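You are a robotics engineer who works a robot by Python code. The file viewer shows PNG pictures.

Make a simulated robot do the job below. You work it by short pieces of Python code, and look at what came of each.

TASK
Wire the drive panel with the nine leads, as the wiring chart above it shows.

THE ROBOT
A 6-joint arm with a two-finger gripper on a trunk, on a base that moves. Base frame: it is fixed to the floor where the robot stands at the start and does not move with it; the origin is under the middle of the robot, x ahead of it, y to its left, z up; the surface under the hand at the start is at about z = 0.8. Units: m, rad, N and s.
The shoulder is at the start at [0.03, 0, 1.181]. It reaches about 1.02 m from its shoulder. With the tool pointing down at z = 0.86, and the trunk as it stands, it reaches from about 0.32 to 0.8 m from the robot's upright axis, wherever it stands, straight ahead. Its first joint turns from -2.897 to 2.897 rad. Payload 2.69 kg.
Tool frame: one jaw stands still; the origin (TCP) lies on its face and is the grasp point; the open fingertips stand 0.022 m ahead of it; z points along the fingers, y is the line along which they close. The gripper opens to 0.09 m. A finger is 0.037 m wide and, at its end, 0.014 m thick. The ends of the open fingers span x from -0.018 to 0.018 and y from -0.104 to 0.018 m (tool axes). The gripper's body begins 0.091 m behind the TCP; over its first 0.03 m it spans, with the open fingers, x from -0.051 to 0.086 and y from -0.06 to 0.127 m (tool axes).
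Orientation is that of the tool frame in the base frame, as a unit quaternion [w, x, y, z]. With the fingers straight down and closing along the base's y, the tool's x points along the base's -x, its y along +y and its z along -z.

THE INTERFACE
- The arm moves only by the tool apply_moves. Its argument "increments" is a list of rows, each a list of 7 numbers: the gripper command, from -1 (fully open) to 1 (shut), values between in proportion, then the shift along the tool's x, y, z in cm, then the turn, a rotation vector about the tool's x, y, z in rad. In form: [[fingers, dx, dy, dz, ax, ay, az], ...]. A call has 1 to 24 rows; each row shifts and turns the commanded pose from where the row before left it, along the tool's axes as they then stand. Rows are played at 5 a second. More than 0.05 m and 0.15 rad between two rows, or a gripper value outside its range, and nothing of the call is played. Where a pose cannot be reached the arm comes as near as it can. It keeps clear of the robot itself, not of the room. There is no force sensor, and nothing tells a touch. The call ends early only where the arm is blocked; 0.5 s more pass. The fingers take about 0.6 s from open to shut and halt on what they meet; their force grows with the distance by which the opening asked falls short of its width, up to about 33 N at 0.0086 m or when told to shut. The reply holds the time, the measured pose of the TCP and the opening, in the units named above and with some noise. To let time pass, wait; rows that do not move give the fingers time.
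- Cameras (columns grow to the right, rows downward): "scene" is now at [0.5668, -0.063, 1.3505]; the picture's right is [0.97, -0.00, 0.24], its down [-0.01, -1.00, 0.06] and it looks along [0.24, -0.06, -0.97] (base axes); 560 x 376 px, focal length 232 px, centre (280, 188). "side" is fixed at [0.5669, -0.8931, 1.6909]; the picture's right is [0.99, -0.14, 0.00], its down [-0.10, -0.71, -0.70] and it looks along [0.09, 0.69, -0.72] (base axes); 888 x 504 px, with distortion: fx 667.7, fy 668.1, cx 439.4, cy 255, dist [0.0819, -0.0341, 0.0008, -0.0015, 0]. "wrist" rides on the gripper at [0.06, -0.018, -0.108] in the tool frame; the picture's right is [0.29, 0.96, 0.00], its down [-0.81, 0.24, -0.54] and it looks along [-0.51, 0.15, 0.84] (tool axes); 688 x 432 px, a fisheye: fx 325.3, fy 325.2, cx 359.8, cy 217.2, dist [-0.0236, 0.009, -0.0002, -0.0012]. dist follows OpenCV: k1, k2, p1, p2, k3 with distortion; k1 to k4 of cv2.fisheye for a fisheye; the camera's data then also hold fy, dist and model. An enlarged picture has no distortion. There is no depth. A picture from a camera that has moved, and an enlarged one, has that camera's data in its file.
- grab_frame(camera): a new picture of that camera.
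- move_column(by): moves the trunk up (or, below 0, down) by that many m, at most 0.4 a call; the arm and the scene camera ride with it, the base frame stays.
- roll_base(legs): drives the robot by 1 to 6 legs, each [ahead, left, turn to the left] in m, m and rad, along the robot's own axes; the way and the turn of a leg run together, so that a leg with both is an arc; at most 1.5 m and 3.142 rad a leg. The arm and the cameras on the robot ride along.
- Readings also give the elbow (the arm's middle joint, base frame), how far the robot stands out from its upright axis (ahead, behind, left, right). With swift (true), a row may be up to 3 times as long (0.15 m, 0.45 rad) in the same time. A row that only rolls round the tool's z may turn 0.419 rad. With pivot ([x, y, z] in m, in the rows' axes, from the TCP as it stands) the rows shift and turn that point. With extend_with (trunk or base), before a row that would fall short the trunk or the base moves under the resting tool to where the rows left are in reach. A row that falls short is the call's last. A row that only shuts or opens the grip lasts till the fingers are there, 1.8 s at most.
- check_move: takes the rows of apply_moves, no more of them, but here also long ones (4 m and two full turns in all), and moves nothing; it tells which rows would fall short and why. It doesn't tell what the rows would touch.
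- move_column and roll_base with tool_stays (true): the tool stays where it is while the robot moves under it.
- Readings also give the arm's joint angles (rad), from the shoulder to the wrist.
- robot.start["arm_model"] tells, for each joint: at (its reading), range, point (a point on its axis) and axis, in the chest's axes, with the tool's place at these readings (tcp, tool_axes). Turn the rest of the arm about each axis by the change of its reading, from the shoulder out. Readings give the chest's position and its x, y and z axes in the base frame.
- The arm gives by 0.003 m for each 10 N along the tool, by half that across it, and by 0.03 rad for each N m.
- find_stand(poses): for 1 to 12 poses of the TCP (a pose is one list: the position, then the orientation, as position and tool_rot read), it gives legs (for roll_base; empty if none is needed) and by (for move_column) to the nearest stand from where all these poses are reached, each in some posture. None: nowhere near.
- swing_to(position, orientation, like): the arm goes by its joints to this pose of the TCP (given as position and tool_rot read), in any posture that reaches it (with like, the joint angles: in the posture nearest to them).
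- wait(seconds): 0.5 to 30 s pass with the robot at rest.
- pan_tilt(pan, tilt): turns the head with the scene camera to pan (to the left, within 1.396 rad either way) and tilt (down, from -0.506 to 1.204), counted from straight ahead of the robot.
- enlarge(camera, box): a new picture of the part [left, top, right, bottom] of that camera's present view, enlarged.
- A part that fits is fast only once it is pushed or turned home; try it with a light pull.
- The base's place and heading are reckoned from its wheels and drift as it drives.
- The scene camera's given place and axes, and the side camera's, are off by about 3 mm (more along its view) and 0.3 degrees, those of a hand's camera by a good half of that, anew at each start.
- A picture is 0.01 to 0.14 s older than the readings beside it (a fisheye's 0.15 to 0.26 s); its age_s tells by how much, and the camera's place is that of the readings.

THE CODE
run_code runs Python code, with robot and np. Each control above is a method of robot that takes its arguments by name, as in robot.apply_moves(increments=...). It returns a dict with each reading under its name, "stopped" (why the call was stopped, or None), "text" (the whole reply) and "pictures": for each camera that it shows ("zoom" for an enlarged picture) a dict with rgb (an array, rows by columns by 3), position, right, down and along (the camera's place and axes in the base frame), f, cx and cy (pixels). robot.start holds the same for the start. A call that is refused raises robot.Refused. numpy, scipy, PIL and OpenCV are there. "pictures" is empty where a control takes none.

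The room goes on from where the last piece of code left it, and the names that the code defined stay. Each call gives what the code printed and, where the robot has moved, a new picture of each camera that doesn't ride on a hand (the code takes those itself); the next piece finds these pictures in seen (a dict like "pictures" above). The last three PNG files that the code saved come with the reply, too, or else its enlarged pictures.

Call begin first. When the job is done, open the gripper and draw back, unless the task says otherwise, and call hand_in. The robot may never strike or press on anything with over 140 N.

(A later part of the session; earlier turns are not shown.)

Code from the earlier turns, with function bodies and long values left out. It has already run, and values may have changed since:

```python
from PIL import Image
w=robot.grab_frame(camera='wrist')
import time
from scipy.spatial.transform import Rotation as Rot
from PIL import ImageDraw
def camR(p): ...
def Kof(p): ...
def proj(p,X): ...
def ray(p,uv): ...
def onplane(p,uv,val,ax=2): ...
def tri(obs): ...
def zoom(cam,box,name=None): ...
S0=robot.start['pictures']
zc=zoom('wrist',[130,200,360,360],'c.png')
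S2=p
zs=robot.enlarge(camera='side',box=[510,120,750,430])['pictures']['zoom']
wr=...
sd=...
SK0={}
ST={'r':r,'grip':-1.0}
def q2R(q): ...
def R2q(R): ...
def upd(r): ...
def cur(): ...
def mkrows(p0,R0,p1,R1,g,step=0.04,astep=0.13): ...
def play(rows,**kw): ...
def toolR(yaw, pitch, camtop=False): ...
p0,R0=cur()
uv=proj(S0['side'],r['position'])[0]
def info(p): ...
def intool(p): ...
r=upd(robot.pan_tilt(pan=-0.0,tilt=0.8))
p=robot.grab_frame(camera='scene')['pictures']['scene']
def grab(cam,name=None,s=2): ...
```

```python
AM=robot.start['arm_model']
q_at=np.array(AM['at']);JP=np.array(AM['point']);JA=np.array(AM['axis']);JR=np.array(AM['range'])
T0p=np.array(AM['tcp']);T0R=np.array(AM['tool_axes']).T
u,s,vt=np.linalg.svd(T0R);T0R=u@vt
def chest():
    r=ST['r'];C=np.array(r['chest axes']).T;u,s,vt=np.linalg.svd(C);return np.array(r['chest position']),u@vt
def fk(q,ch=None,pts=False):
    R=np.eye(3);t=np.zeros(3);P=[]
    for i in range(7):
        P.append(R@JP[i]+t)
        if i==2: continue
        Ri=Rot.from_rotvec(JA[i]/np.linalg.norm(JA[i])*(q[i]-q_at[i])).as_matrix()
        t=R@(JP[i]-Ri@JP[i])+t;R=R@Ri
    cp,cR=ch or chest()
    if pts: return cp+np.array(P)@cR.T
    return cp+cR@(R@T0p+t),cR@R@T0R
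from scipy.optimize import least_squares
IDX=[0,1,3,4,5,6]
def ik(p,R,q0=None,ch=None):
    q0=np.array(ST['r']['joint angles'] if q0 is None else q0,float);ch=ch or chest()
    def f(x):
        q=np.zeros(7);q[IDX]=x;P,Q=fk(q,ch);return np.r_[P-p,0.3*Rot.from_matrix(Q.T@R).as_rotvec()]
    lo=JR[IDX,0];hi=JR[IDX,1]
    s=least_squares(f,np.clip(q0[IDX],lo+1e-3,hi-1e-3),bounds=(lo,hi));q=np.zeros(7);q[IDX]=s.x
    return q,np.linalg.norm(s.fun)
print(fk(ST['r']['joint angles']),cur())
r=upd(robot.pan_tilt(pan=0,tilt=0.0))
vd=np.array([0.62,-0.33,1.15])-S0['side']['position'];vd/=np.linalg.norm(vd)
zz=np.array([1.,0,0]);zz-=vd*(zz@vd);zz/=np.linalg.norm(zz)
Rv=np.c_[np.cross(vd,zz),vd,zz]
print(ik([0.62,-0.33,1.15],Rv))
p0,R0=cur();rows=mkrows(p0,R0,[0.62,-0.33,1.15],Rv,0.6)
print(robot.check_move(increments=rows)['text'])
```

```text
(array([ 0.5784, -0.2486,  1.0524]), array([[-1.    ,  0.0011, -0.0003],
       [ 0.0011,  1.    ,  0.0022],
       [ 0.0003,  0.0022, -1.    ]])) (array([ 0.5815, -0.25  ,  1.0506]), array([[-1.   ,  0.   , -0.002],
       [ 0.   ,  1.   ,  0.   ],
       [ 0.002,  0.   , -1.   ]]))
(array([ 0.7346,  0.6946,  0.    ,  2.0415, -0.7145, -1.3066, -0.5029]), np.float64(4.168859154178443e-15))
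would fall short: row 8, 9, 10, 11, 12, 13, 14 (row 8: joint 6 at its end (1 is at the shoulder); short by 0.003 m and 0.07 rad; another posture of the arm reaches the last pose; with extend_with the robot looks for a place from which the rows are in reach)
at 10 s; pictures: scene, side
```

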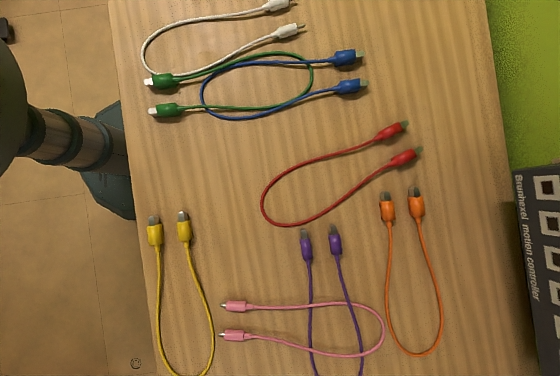

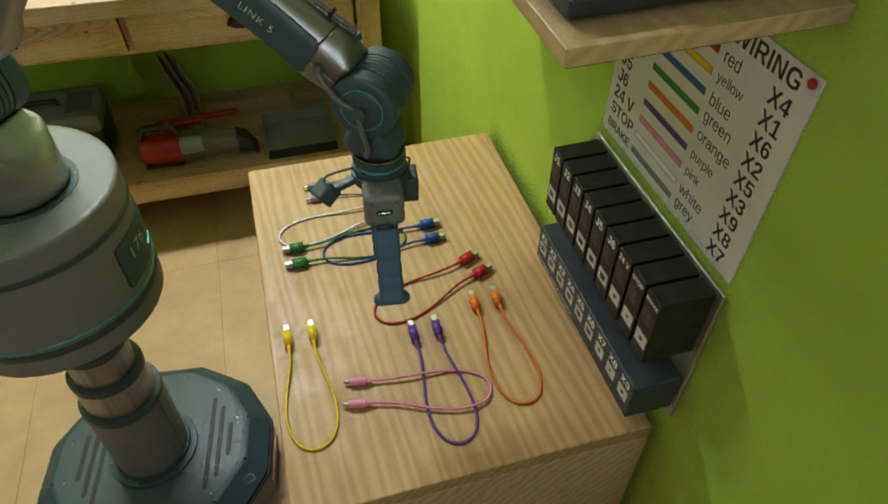

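```python
def pathcheck(p0,R0,p1,R1,q0=None,n=12):
    q=np.array(ST['r']['joint angles']) if q0 is None else q0
    rv=Rot.from_matrix(R0.T@R1).as_rotvec();worst=0;jump=0;mins=9
    for i in range(1,n+1):
        q2,e=ik(p0+(np.array(p1)-p0)*i/n,R0@Rot.from_rotvec(rv*i/n).as_matrix(),q)
        worst=max(worst,e);jump=max(jump,np.abs(q2-q).max());q=q2;mins=min(mins,abs(q[5]))
    return q,worst,jump,mins
def goto(p,R,g=None,step=0.04,astep=0.13,chk=True):
    if g is None: g=ST['grip']
    p0,R0=cur()
    if chk:
        q,e,j,ms=pathcheck(p0,R0,p,R)
        if e>0.002: raise Exception(f'unreachable {q} {e} {j} {ms}')
    ST['grip']=g
    return play(mkrows(p0,R0,p,R,g,step,astep))
Pv=np.array([0.58,-0.36,1.08])
vd=Pv-S0['side']['position'];vd/=np.linalg.norm(vd)
zz=np.array([0,0,-1.]);zz-=vd*(zz@vd);zz/=np.linalg.norm(zz)
Rv=np.c_[np.cross(vd,zz),vd,zz]
r=goto(Pv,Rv,0.55);print(r['text'])
def zoomat(cam,p,X,hw,hh=None,name=None):
    uv=proj(p,X)[0];hh=hh or hw
    H,W=p['rgb'].shape[:2]
    return zoom(cam,[max(0,uv[0]-hw),max(0,uv[1]-hh),min(W,uv[0]+hw),min(H,uv[1]+hh)],name)
def gridtool(z,name,ax=(0,2),fix=0.0,r0=range(-3,4),r1=range(-6,4),P=None,R=None):
    if P is None:P,R=cur()
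    im=Image.fromarray(z['rgb']);d=ImageDraw.Draw(im)
    for a in r0:
        for b in r1:
            v=np.full(3,fix,float);v[ax[0]]=a*.01;v[ax[1]]=b*.01
            u=proj(z,P+R@v)[0];c='red' if a==0 or b==0 else 'cyan'
            d.ellipse([u[0]-1.5,u[1]-1.5,u[0]+1.5,u[1]+1.5],fill=c)
    im.save(name)
F1=zoomat('side',S0['side'],Pv-0.015*zz,75,45);gridtool(F1,'a.png',fix=-0.025)
Rv2=Rv@Rot.from_rotvec([0,0,np.pi/2]).as_matrix()
r=goto(Pv,Rv2);F2=zoomat('side',S0['side'],Pv-0.015*zz,75,45);gridtool(F2,'b.png',ax=(1,2),r0=range(-5,4))
print(r['text'])
```

```text
clock: 11.7
position: [0.5804, -0.3574, 1.0787]
tool_rot: [-0.003, 0.01, 0.911, -0.412]
opening: 0.0201
joint angles: [0.312, 0.672, 0.0, 1.679, -1.159, 0.902, 0.529]
elbow: [0.3002, -0.0902, 1.4741]
joints allow a turn about the tool's z of: [2.443, -3.491]
trunk travel left (down, up): [-0.25, 0.29]
robot x, y, heading: [-0.0016, 0.001, 0.002]
stands out: [0.645, 0.27, 0.27, 0.392]
chest position: [0.0042, -0.0014, 1.1807]
chest axes: [[1.0, 0.0, -0.0034], [0.0, 1.0, 0.0011], [0.0034, -0.0011, 1.0]]
head pan, tilt: [0.0, -0.002]
clock: 14.7
position: [0.578, -0.3619, 1.0813]
tool_rot: [0.289, 0.653, 0.634, -0.298]
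opening: 0.0201
joint angles: [0.319, 0.674, 0.0, 1.674, -1.159, 0.909, 2.098]
elbow: [0.3007, -0.0895, 1.4745]
joints allow a turn about the tool's z of: [0.873, -5.061]
trunk travel left (down, up): [-0.25, 0.29]
robot x, y, heading: [-0.0016, 0.001, 0.002]
stands out: [0.719, 0.27, 0.27, 0.389]
chest position: [0.0041, -0.0015, 1.1807]
chest axes: [[1.0, 0.0, -0.0033], [0.0, 1.0, 0.0011], [0.0033, -0.0011, 1.0]]
head pan, tilt: [0.0, -0.002]
at 15 s; pictures: scene, side, a.png, b.png
```

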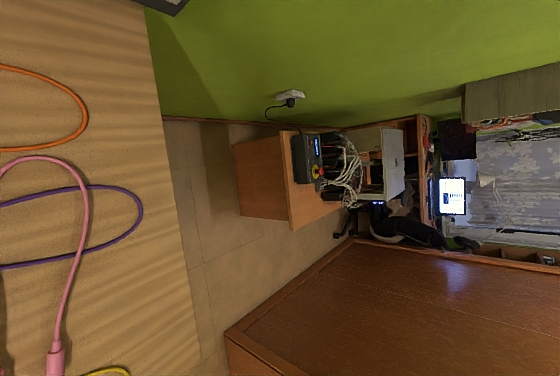

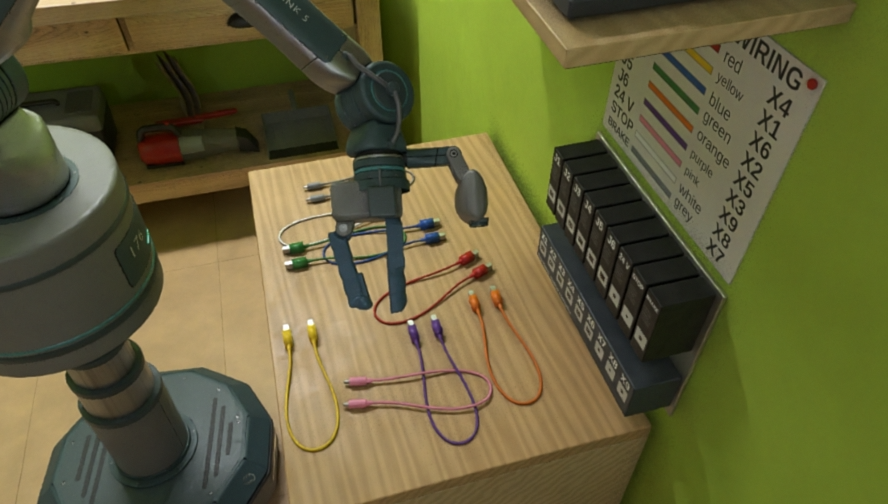

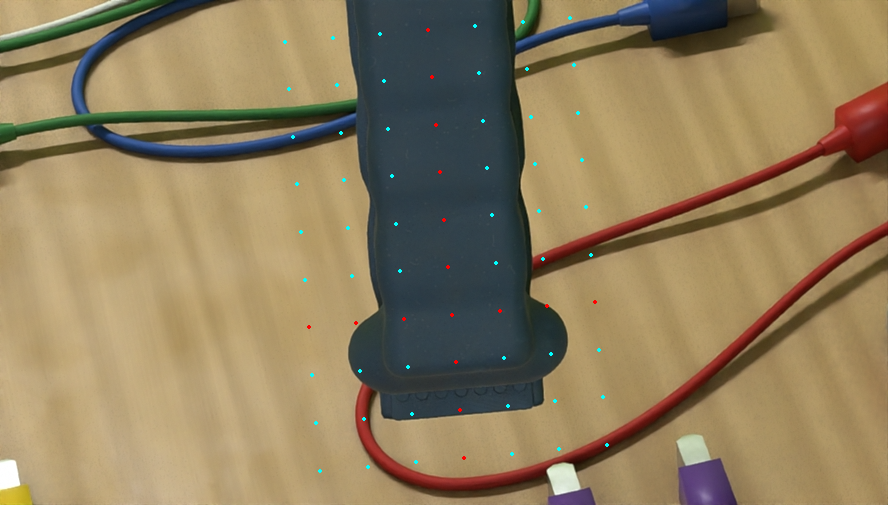

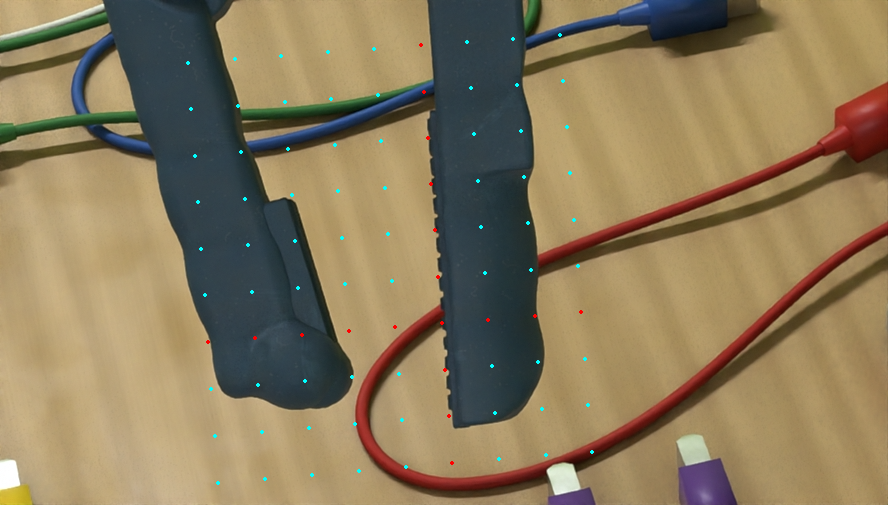

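```python
def grip(g,n=1):
    ST['grip']=g
    return play([[float(g),0,0,0,0,0,0]]*n)
ims=[]
for g in [-1,0.0,0.75,1]:
    r=grip(g);print(g,r['opening'])
    P,R=cur()
    z=zoomat('side',S0['side'],P+R@[0,-0.04,-0.04],90,75);gridtool(z,'t.png',ax=(1,2),r0=range(-11,4),r1=range(-11,4));ims.append(np.array(Image.open('t.png'))[:,120:770])
Image.fromarray(np.vstack([np.hstack(ims[:2]),np.hstack(ims[2:])])).save('a.png')
import os;os.remove('t.png')
W2=grab('wrist','w.png')
```

```text
-1 0.0898
0.0 0.0448
0.75 0.0115
1 0.0
at 18 s; pictures: scene, side, a.png, w.png
```

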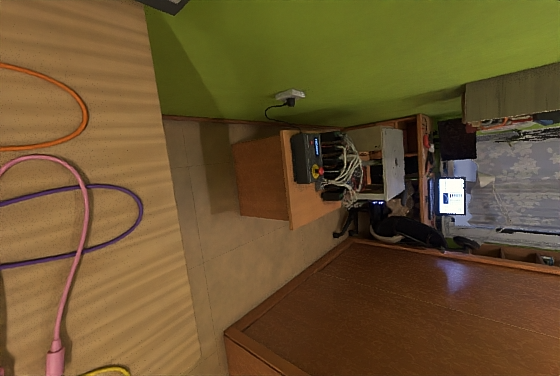

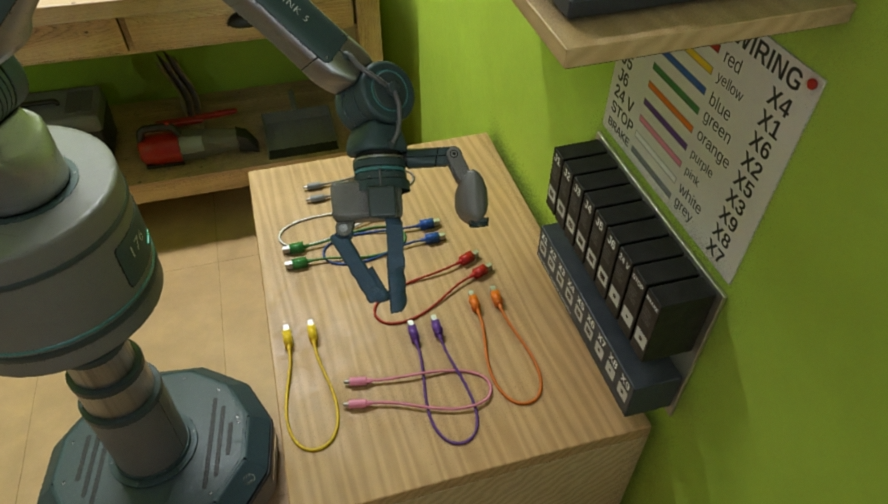

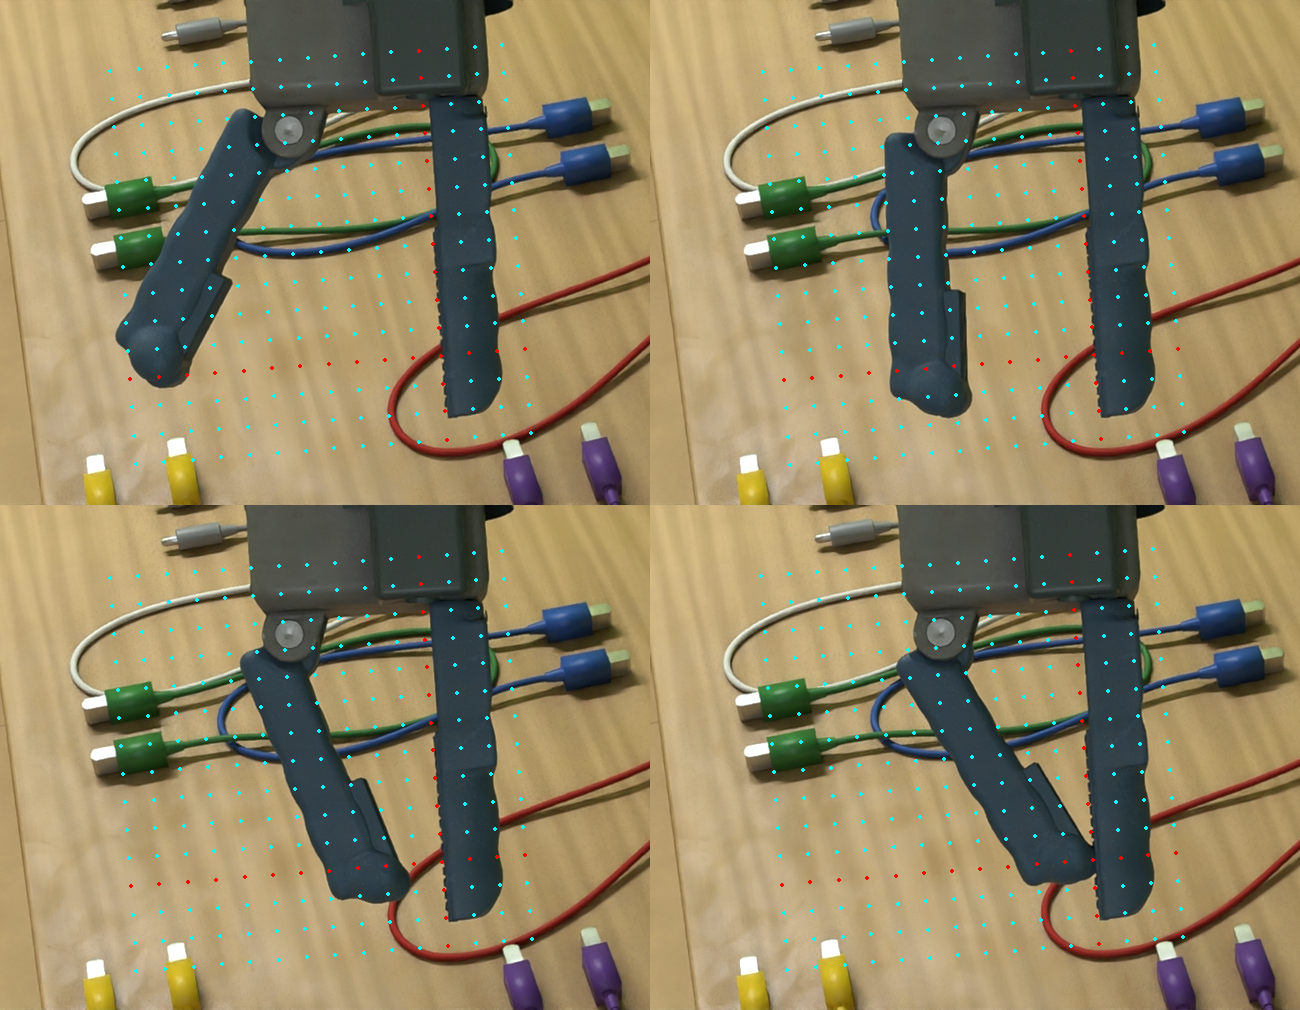

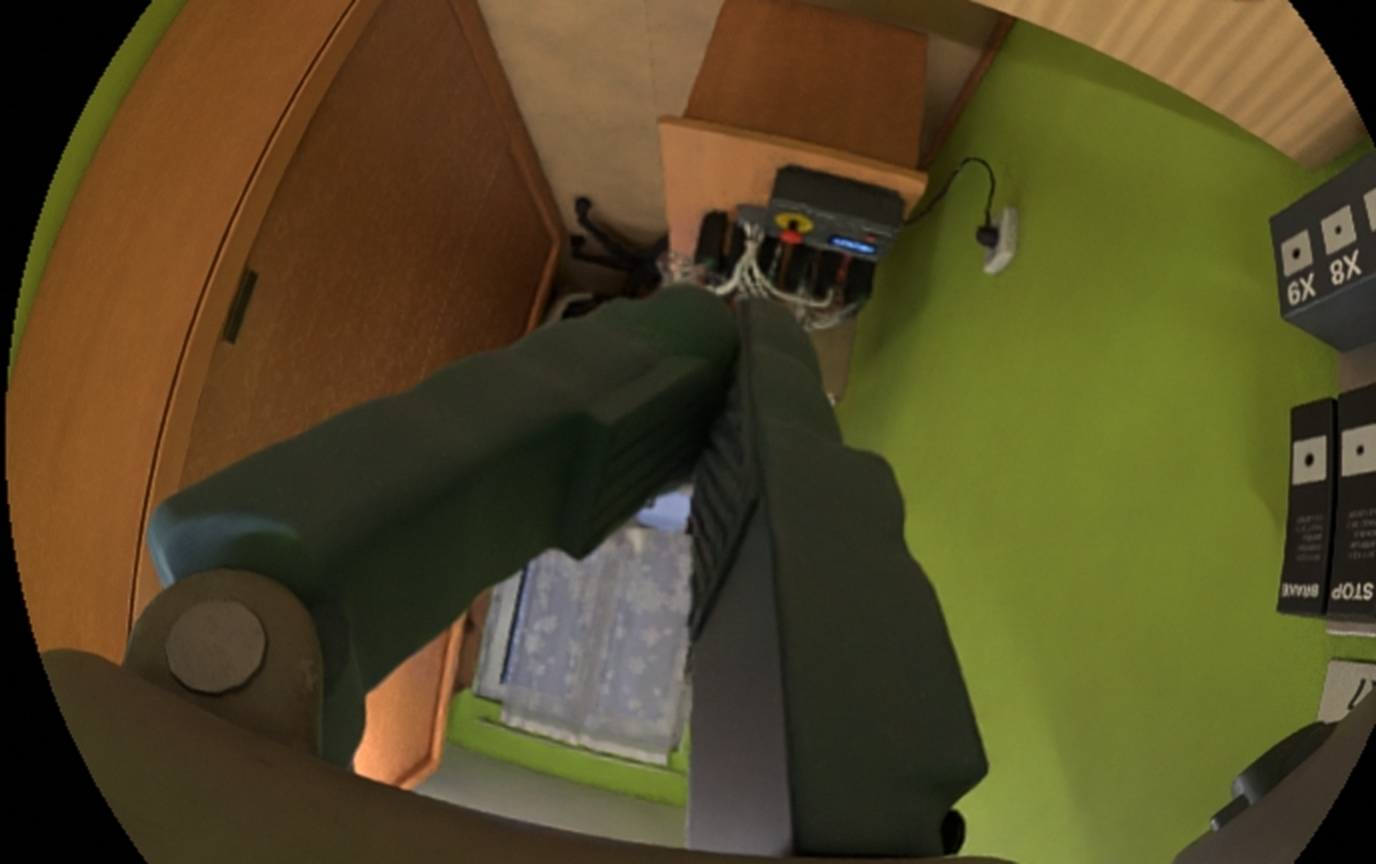

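```python
Rd=toolR(0,np.pi/2)
grip(-0.2)
r=goto([0.58,-0.30,1.05],Rv)
r=goto([0.60,-0.30,0.90],Rd)
print(r['text'])
H1=grab('scene')
A1=zoomat('scene',H1,[0.635,-0.20,0.81],70,47,'a.png')
A2=zoomat('side',S0['side'],[0.50,-0.32,0.81],74,42,'b.png')
W3=grab('wrist','w.png')
```

```text
clock: 24.6
position: [0.5993, -0.3014, 0.9008]
tool_rot: [0.0, -0.002, 1.0, 0.004]
opening: 0.054
joint angles: [0.489, 0.949, 0.0, 1.428, 0.007, 0.766, -0.497]
elbow: [0.3431, -0.1704, 1.3877]
joints allow a turn about the tool's z of: [3.491, -2.443]
trunk travel left (down, up): [-0.25, 0.29]
robot x, y, heading: [-0.0016, 0.001, 0.002]
stands out: [0.662, 0.27, 0.27, 0.374]
chest position: [0.0038, -0.0017, 1.181]
chest axes: [[1.0, 0.0001, -0.0036], [-0.0001, 1.0, 0.0018], [0.0036, -0.0018, 1.0]]
head pan, tilt: [0.0, -0.002]
at 25 s; pictures: scene, side, a.png, b.png, w.png
```

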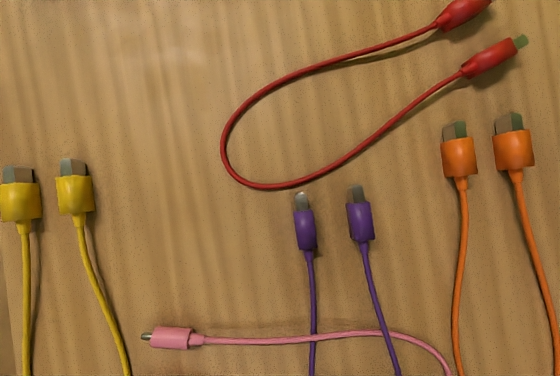

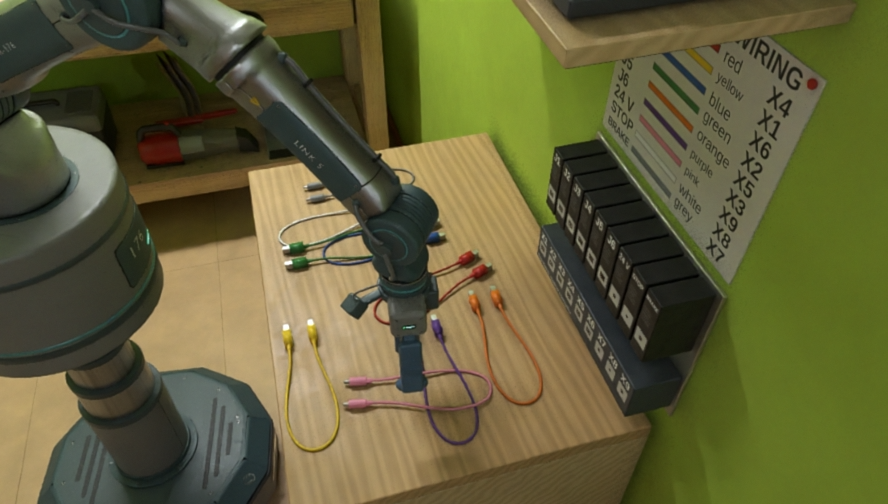

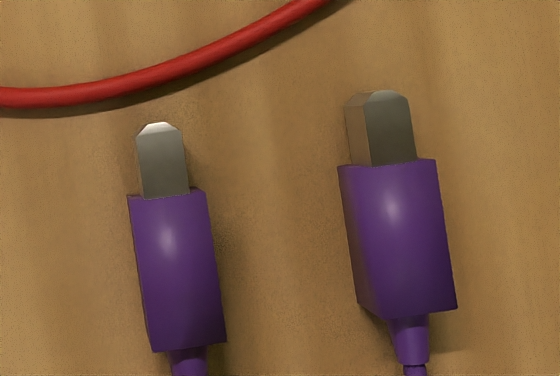

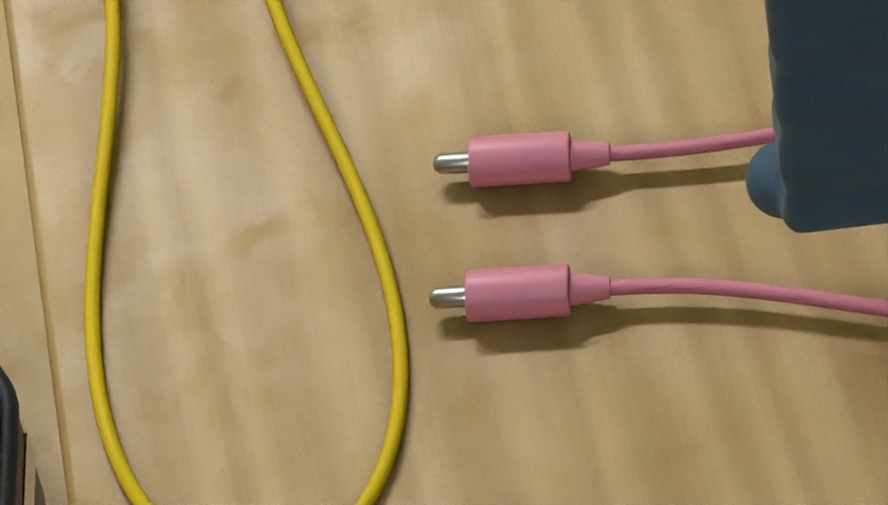

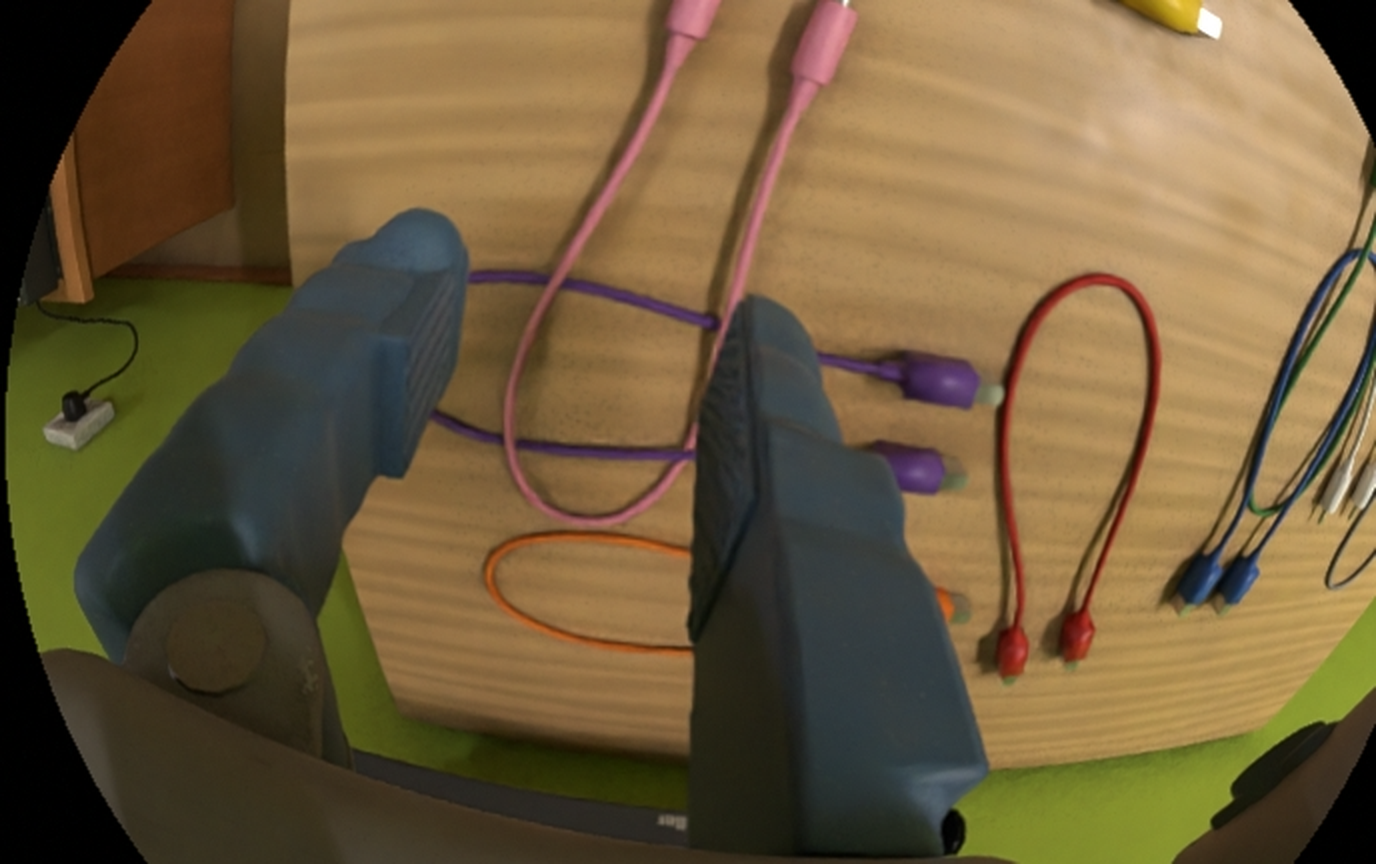

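```python
A3=zoomat('scene',H1,[0.43,-0.19,0.81],47,32,'a.png')
r=goto([0.60,-0.38,0.87],Rd)
r=upd(robot.pan_tilt(pan=-1.39,tilt=0.0))
H2=grab('scene');print(info(H2))
A4=zoomat('scene',H2,SK0['J5'],40,60);Image.fromarray(np.rot90(A4['rgb'])).resize((1120,752)).save('b.png')
A5=zoomat('scene',H2,SK0['X5']+[0,-0.018,0],45,68);Image.fromarray(np.rot90(A5['rgb'])).resize((1120,752)).save('c.png')
print(A4['rgb'].shape)
```

```text
{'position': array([ 0.6911, -0.2662,  1.0169]), 'right': array([ 0.1848, -0.0012,  0.9828]), 'down': array([-0.002 , -1.    , -0.0008]), 'along': array([ 0.9828, -0.0018, -0.1848]), 'f': 231.8, 'cx': 280.0, 'cy': 188.0, 'age_s': 0.029}
(376, 560, 3)
at 28 s; pictures: scene, side, a.png, b.png, c.png
```

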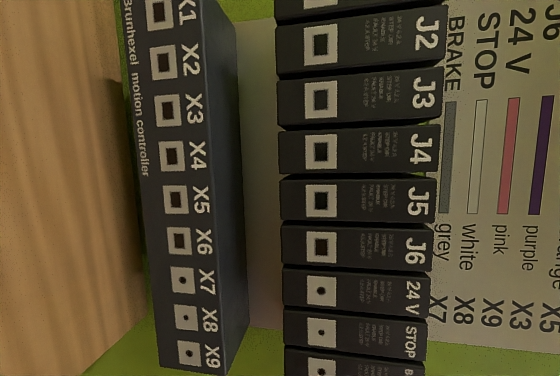

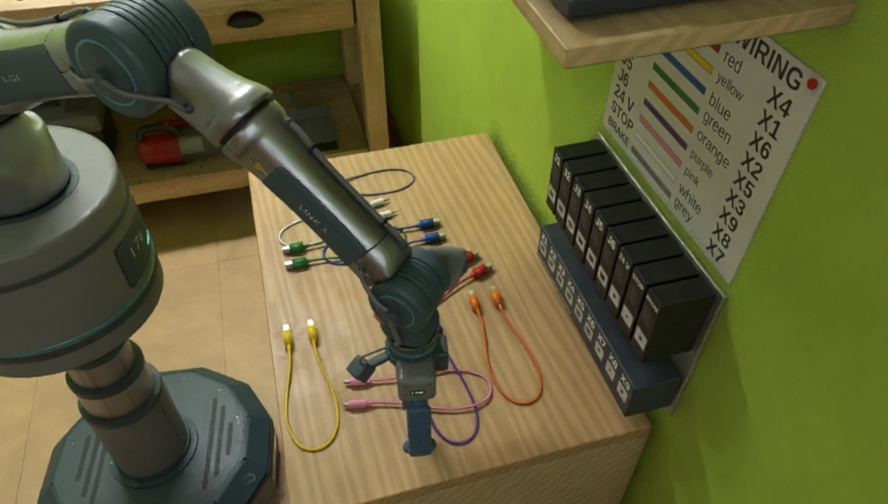

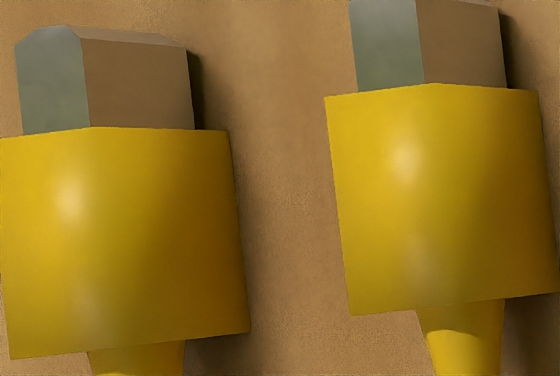

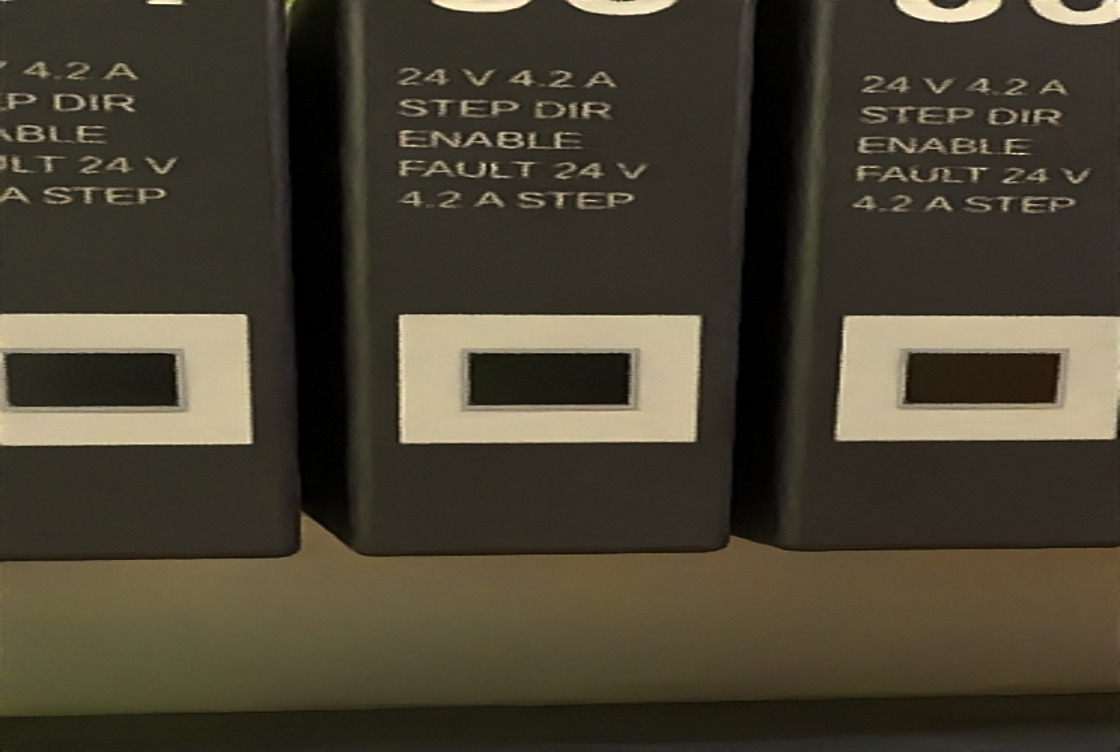

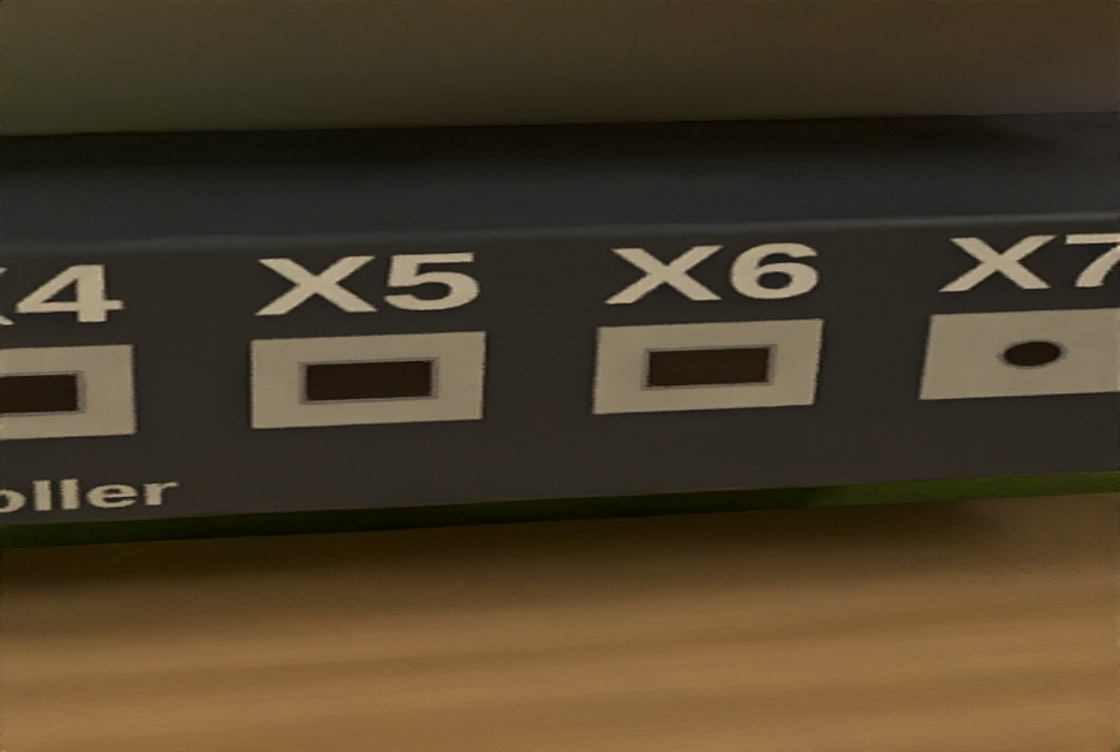

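```python
r=upd(robot.pan_tilt(pan=0,tilt=0.0))
r=goto([0.60,-0.38,0.90],Rd,0.5)
r=goto([0.51,-0.12,0.90],Rd)
r=goto([0.51,-0.12,0.835],Rd);print(r['position'],r['tool_rot'])
def step(dw,g=None,n=1):
    P,R=cur();g=ST['grip'] if g is None else g
    return play([[float(g)]+[float(x) for x in 100*R.T@np.array(dw)/n]+[0,0,0]]*n)
zs_=[]
for i in range(16):
    z0=cur()[0][2];r=step([0,0,-0.0012]);zs_.append(r['position'][2]);print(i,r['position'],r['tool_rot'],r['stopped'],r['clock'])
    if len(zs_)>2 and zs_[-3]-zs_[-1]<0.0008: break
```

```text
[0.5079, -0.1158, 0.8357] [-0.003, 0.001, 1.0, 0.005]
0 [0.5106, -0.1171, 0.8355] [-0.003, 0.001, 1.0, 0.005] None 34.4
1 [0.5098, -0.1196, 0.8341] [-0.003, 0.001, 1.0, 0.005] None 34.9
2 [0.5093, -0.1177, 0.8326] [-0.003, 0.001, 1.0, 0.005] None 35.5
3 [0.5095, -0.1182, 0.8327] [-0.003, 0.001, 1.0, 0.005] None 36.2
4 [0.5093, -0.1177, 0.8301] [-0.003, 0.001, 1.0, 0.005] None 36.7
5 [0.5094, -0.1185, 0.829] [-0.003, 0.001, 1.0, 0.005] None 37.2
6 [0.5101, -0.1199, 0.8286] [-0.003, 0.001, 1.0, 0.005] None 37.7
7 [0.5094, -0.1191, 0.8286] [-0.003, 0.001, 1.0, 0.005] None 38.5
at 39 s; pictures: scene, side
```

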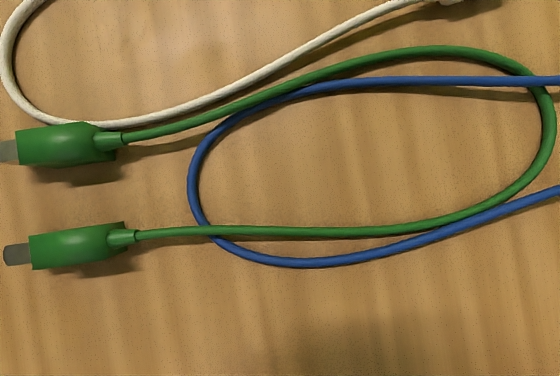

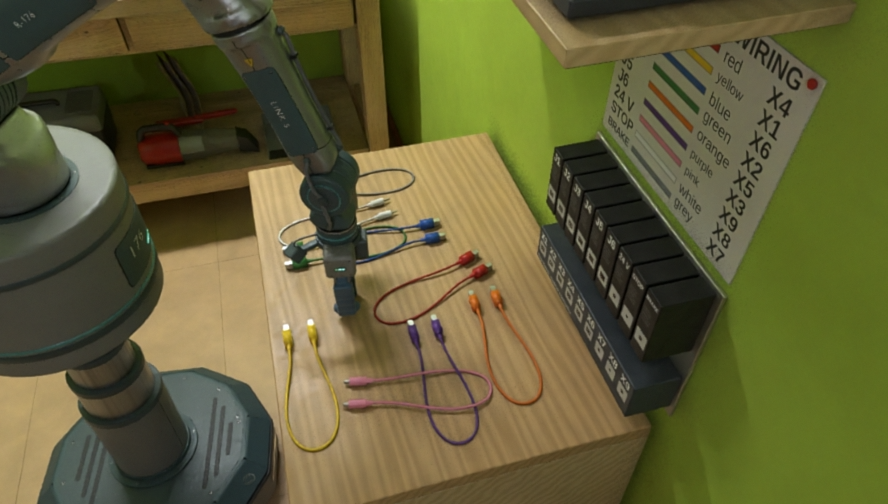

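```python
t0=time.time()
for i in range(6):
    r=upd(robot.wait(seconds=0.5));a=robot.grab_frame(camera='wrist')['pictures']['wrist']
    P,R=cur()
    print(r['position'],r['tool_rot'],a['position'],a['along'],r['joint angles'],np.round(fk(r['joint angles'])[0],4))
print(time.time()-t0)
for i in range(3):
    a=robot.grab_frame(camera='wrist')['pictures']['wrist'];print(a['position'])
    a=robot.grab_frame(camera='scene')['pictures']['scene'];print(a['position'],a['along'])
print(time.time()-t0)
```

```text
[0.5093, -0.1186, 0.8282] [-0.003, 0.001, 1.0, 0.005] [ 0.4492 -0.1376  0.9352] [ 0.5084  0.1618 -0.8457] [0.246, 0.876, 0.0, 1.944, 0.023, 0.325, -0.269] [ 0.5077 -0.1181  0.8292]
[0.5093, -0.1186, 0.8283] [-0.003, 0.001, 1.0, 0.005] [ 0.4492 -0.1377  0.9352] [ 0.5084  0.1618 -0.8457] [0.246, 0.876, 0.0, 1.944, 0.023, 0.325, -0.269] [ 0.5077 -0.1181  0.8292]
[0.5093, -0.1186, 0.8283] [-0.003, 0.001, 1.0, 0.005] [ 0.4492 -0.1377  0.9352] [ 0.5085  0.1618 -0.8457] [0.246, 0.876, 0.0, 1.944, 0.023, 0.325, -0.269] [ 0.5077 -0.1181  0.8292]
[0.5093, -0.1186, 0.8283] [-0.003, 0.001, 1.0, 0.005] [ 0.4492 -0.1377  0.9352] [ 0.5084  0.1618 -0.8457] [0.246, 0.876, 0.0, 1.944, 0.023, 0.325, -0.269] [ 0.5077 -0.1181  0.8292]
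[0.5093, -0.1186, 0.8283] [-0.003, 0.001, 1.0, 0.005] [ 0.4492 -0.1377  0.9352] [ 0.5085  0.1618 -0.8457] [0.246, 0.876, 0.0, 1.944, 0.023, 0.325, -0.269] [ 0.5077 -0.1181  0.8292]
[0.5093, -0.1186, 0.8283] [-0.003, 0.001, 1.0, 0.005] [ 0.4492 -0.1377  0.9352] [ 0.5084  0.1618 -0.8457] [0.246, 0.876, 0.0, 1.944, 0.023, 0.325, -0.269] [ 0.5077 -0.1181  0.8292]
35.55784320831299
[ 0.4492 -0.1377  0.9352]
[ 0.5104 -0.0043  0.9012] [-0.0048  0.0102 -0.9999]
[ 0.4492 -0.1377  0.9352]
[ 0.5104 -0.0043  0.9012] [-0.0048  0.0102 -0.9999]
[ 0.4492 -0.1377  0.9352]
[ 0.5104 -0.0043  0.9012] [-0.0048  0.0102 -0.9999]
61.04319763183594
at 42 s; pictures: scene, side
```

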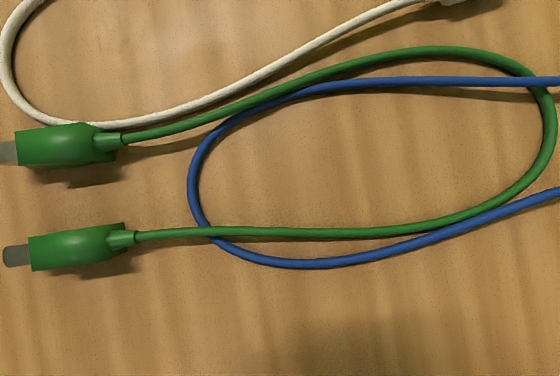

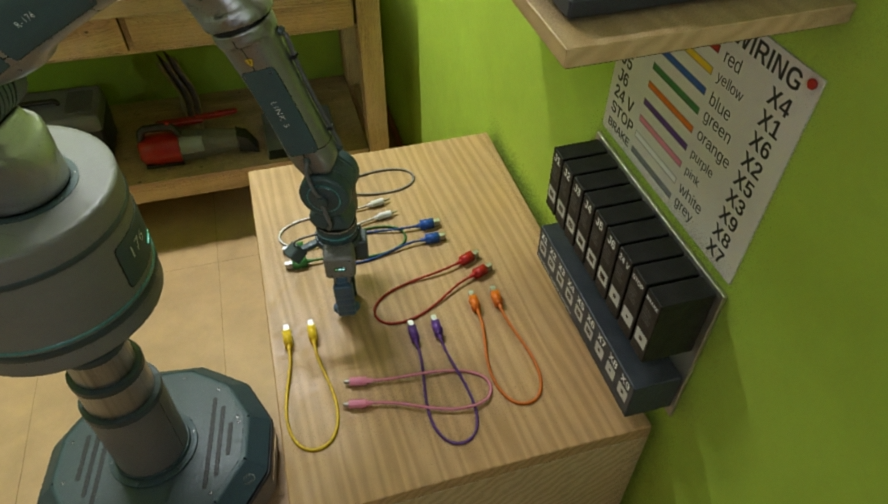

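```python
def settle(s=0.5): return upd(robot.wait(seconds=s))
t0=time.time()
zs_=[cur()[0][2]]
for i in range(10):
    r0=step([0,0,-0.0012]);r=settle();zs_.append(r['position'][2]);print(i,r0['position'],r['position'],r['tool_rot'],r['joint angles'],r['clock'])
    if len(zs_)>3 and zs_[-4]-zs_[-1]<0.001: break
print(time.time()-t0)
```

```text
0 [0.5105, -0.1184, 0.8259] [0.5106, -0.1188, 0.825] [-0.003, 0.001, 1.0, 0.005] [0.246, 0.881, 0.0, 1.941, 0.023, 0.323, -0.269] 42.6
1 [0.5107, -0.1188, 0.8251] [0.5108, -0.1189, 0.8253] [-0.003, 0.001, 1.0, 0.005] [0.246, 0.883, 0.0, 1.941, 0.023, 0.321, -0.267] 43.5
2 [0.5097, -0.1195, 0.8241] [0.5095, -0.119, 0.8238] [-0.003, 0.001, 1.0, 0.005] [0.246, 0.885, 0.0, 1.941, 0.023, 0.319, -0.269] 44.7
3 [0.51, -0.1184, 0.8239] [0.5103, -0.119, 0.8226] [-0.003, 0.001, 1.0, 0.005] [0.248, 0.887, 0.0, 1.943, 0.023, 0.318, -0.271] 45.8
4 [0.5115, -0.1181, 0.8221] [0.5115, -0.1181, 0.8221] [-0.003, 0.001, 1.0, 0.005] [0.246, 0.888, 0.0, 1.939, 0.023, 0.318, -0.269] 46.8
5 [0.5115, -0.1181, 0.822] [0.5114, -0.1181, 0.822] [0.0, -0.001, 1.0, 0.004] [0.248, 0.888, 0.0, 1.943, 0.028, 0.312, -0.276] 47.6
6 [0.5114, -0.1181, 0.822] [0.5114, -0.1181, 0.822] [0.0, -0.001, 1.0, 0.004] [0.248, 0.89, 0.0, 1.939, 0.03, 0.314, -0.276] 48.6
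5.196662425994873
at 49 s; pictures: scene, side
```

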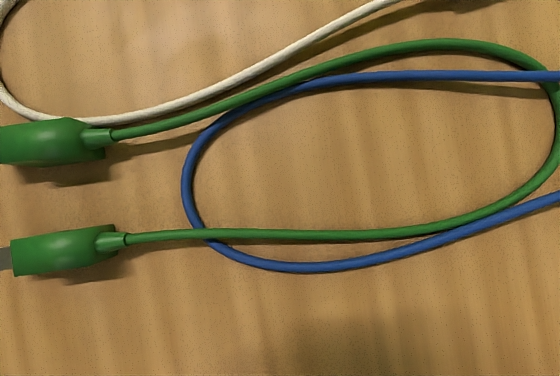

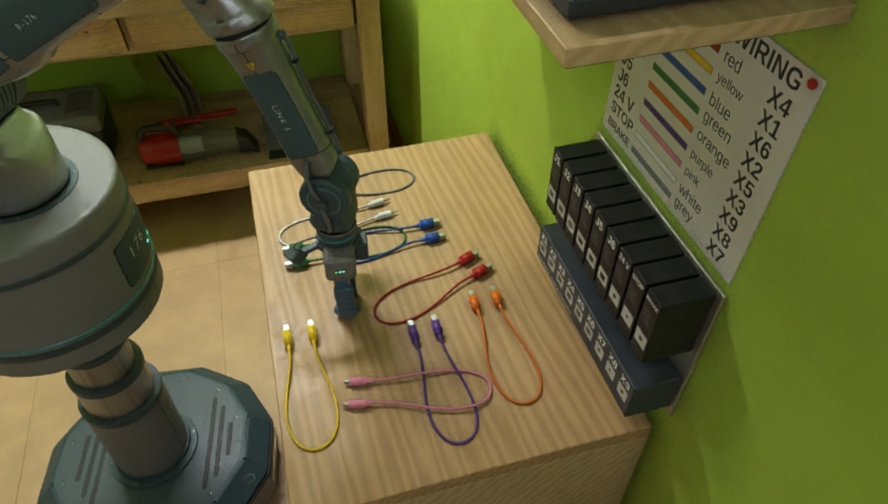

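```python
r=step([0,0,0.02]);r=goto([0.50,-0.10,1.05],Rd)
# table front edge from the side picture
for uv in [(249,171),(262,270),(275,390),(288,498),(487,133),(648,424),(400,500)]: print(uv,onplane(S0['side'],uv,0.8))
r=upd(robot.roll_base(legs=[[0.03,-0.24,0.136]]));print(r['text'])
```

```text
(249, 171) [0.321  0.2667 0.8   ]
(262, 270) [ 0.3609 -0.0262  0.8   ]
(275, 390) [ 0.3935 -0.2863  0.8   ]
(288, 498) [ 0.4181 -0.4616  0.8   ]
(487, 133) [0.8433 0.3348 0.8   ]
(648, 424) [ 0.9436 -0.4202  0.8   ]
(400, 500) [ 0.5685 -0.4863  0.8   ]
clock: 53.1
position: [0.5549, -0.2682, 1.0506]
tool_rot: [0.0, -0.067, 0.998, -0.001]
opening: 0.0223
joint angles: [0.215, 0.401, 0.0, 1.997, -0.002, 0.742, -0.213]
elbow: [0.2741, -0.2432, 1.5366]
trunk travel left (down, up): [-0.25, 0.29]
robot x, y, heading: [0.0461, -0.2331, 0.136]
stands out: [0.556, 0.27, 0.27, 0.27]
chest position: [0.0498, -0.2342, 1.1806]
chest axes: [[0.9911, 0.1334, -0.0027], [-0.1334, 0.9911, 0.0008], [0.0028, -0.0004, 1.0]]
head pan, tilt: [0.0, -0.002]
at 53 s; pictures: scene, side
```

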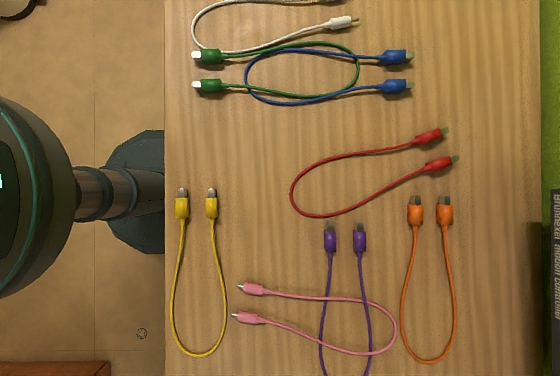

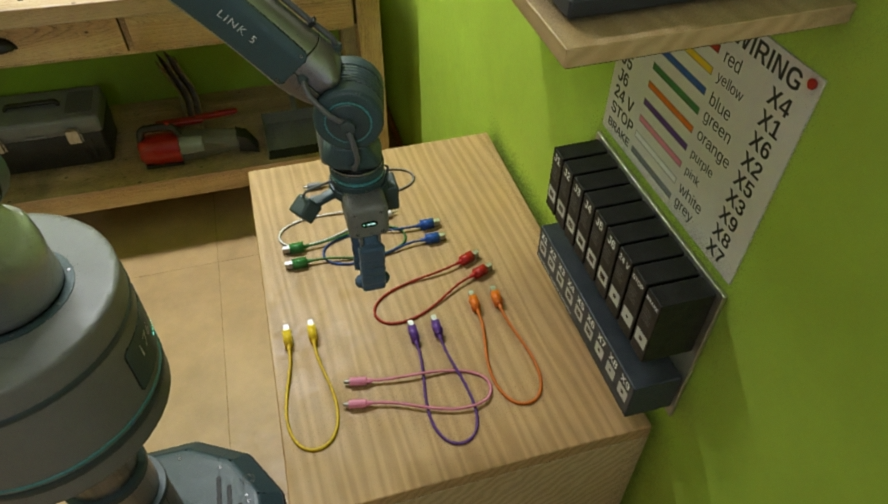

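```python
r=upd(robot.roll_base(legs=[[0.035,0,0]]));
r=upd(robot.move_column(by=-0.08,tool_stays=True));print(r['text'])
YAW=0.136
nrm=np.array([np.cos(YAW),np.sin(YAW),0]);tng=np.array([-np.sin(YAW),np.cos(YAW),0]);up=np.array([0,0,1.])
def rot(ax,a): return Rot.from_rotvec(np.array(ax,float)/np.linalg.norm(ax)*a).as_matrix()
PC=np.array([0.8648,-0.277,0.955])
CAL=[]
def calshot(p,R,cams=('wrist','scene')):
    goto(p,R,-1);settle(0.8)
    for c in cams:
        q=grab(c);q['cam']=c;q['tool']=cur();q['pt']=ST['r']['head pan, tilt'];CAL.append(q)
poses=[(PC-0.15*nrm+[0,0,0.0],toolR(YAW,np.radians(55))),
(PC-0.12*nrm-0.08*tng+[0,0,-0.01],toolR(YAW+0.35,np.radians(45))),
(PC-0.14*nrm+0.05*tng+[0,0,0.01],toolR(YAW-0.6,np.radians(40)))]
for p,R in poses:
    print(ik(p,R))
for p,R in poses: calshot(p,R)
def mont(ps,name,cols=2):
    H=max(p.shape[0] for p in ps);W=max(p.shape[1] for p in ps);rows=-(-len(ps)//cols)
    M=np.zeros((rows*H,cols*W,3),np.uint8)
    for i,p in enumerate(ps): M[i//cols*H:i//cols*H+p.shape[0],i%cols*W:i%cols*W+p.shape[1]]=p
    Image.fromarray(M).save(name)
mont([c['rgb'] for c in CAL],'a.png')
```

```text
clock: 55.9
position: [0.5908, -0.2627, 1.0524]
tool_rot: [0.0, -0.067, 0.998, -0.001]
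opening: 0.0223
joint angles: [0.213, 0.286, 0.0, 1.922, -0.002, 0.932, -0.213]
elbow: [0.2642, -0.2373, 1.4834]
trunk travel left (down, up): [-0.17, 0.37]
robot x, y, heading: [0.0844, -0.2277, 0.133]
stands out: [0.554, 0.27, 0.27, 0.27]
chest position: [0.0836, -0.2284, 1.1042]
chest axes: [[0.991, 0.1335, -0.0025], [-0.1335, 0.991, 0.0004], [0.0026, -0.0001, 1.0]]
head pan, tilt: [0.0, -0.002]
(array([ 0.3271,  0.5212,  0.    ,  2.0219,  1.4992,  0.1871, -1.7705]), np.float64(5.128613048437439e-10))
(array([ 0.5623,  0.7004,  0.    ,  1.7996,  1.4332,  0.6011, -2.1469]), np.float64(2.5438410479297215e-15))
(array([ 0.0026,  0.541 ,  0.    ,  2.1224,  1.0142, -0.5303, -0.535 ]), np.float64(4.744223161242642e-09))
Traceback (most recent call last):
  File "code19", line 17, in <module>
    for p,R in poses: calshot(p,R)
                      ~~~~~~~^^^^^
  File "code19", line 9, in calshot
    goto(p,R,-1);settle(0.8)
    ~~~~^^^^^^^^
  File "code11", line 14, in goto
    if e>0.002: raise Exception(f'unreachable {q} {e} {j} {ms}')
                ^^^^^^^^^^^^^^^^^^^^^^^^^^^^^^^^^^^^^^^^^^^^^^^^
Exception: unreachable [ 0.2368  0.4713  0.      2.0916  2.8623  0.1557 -2.6148] 0.10688803364405151 0.27801426176958843 0.15571597243897137
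at 60 s; pictures: scene, side
```

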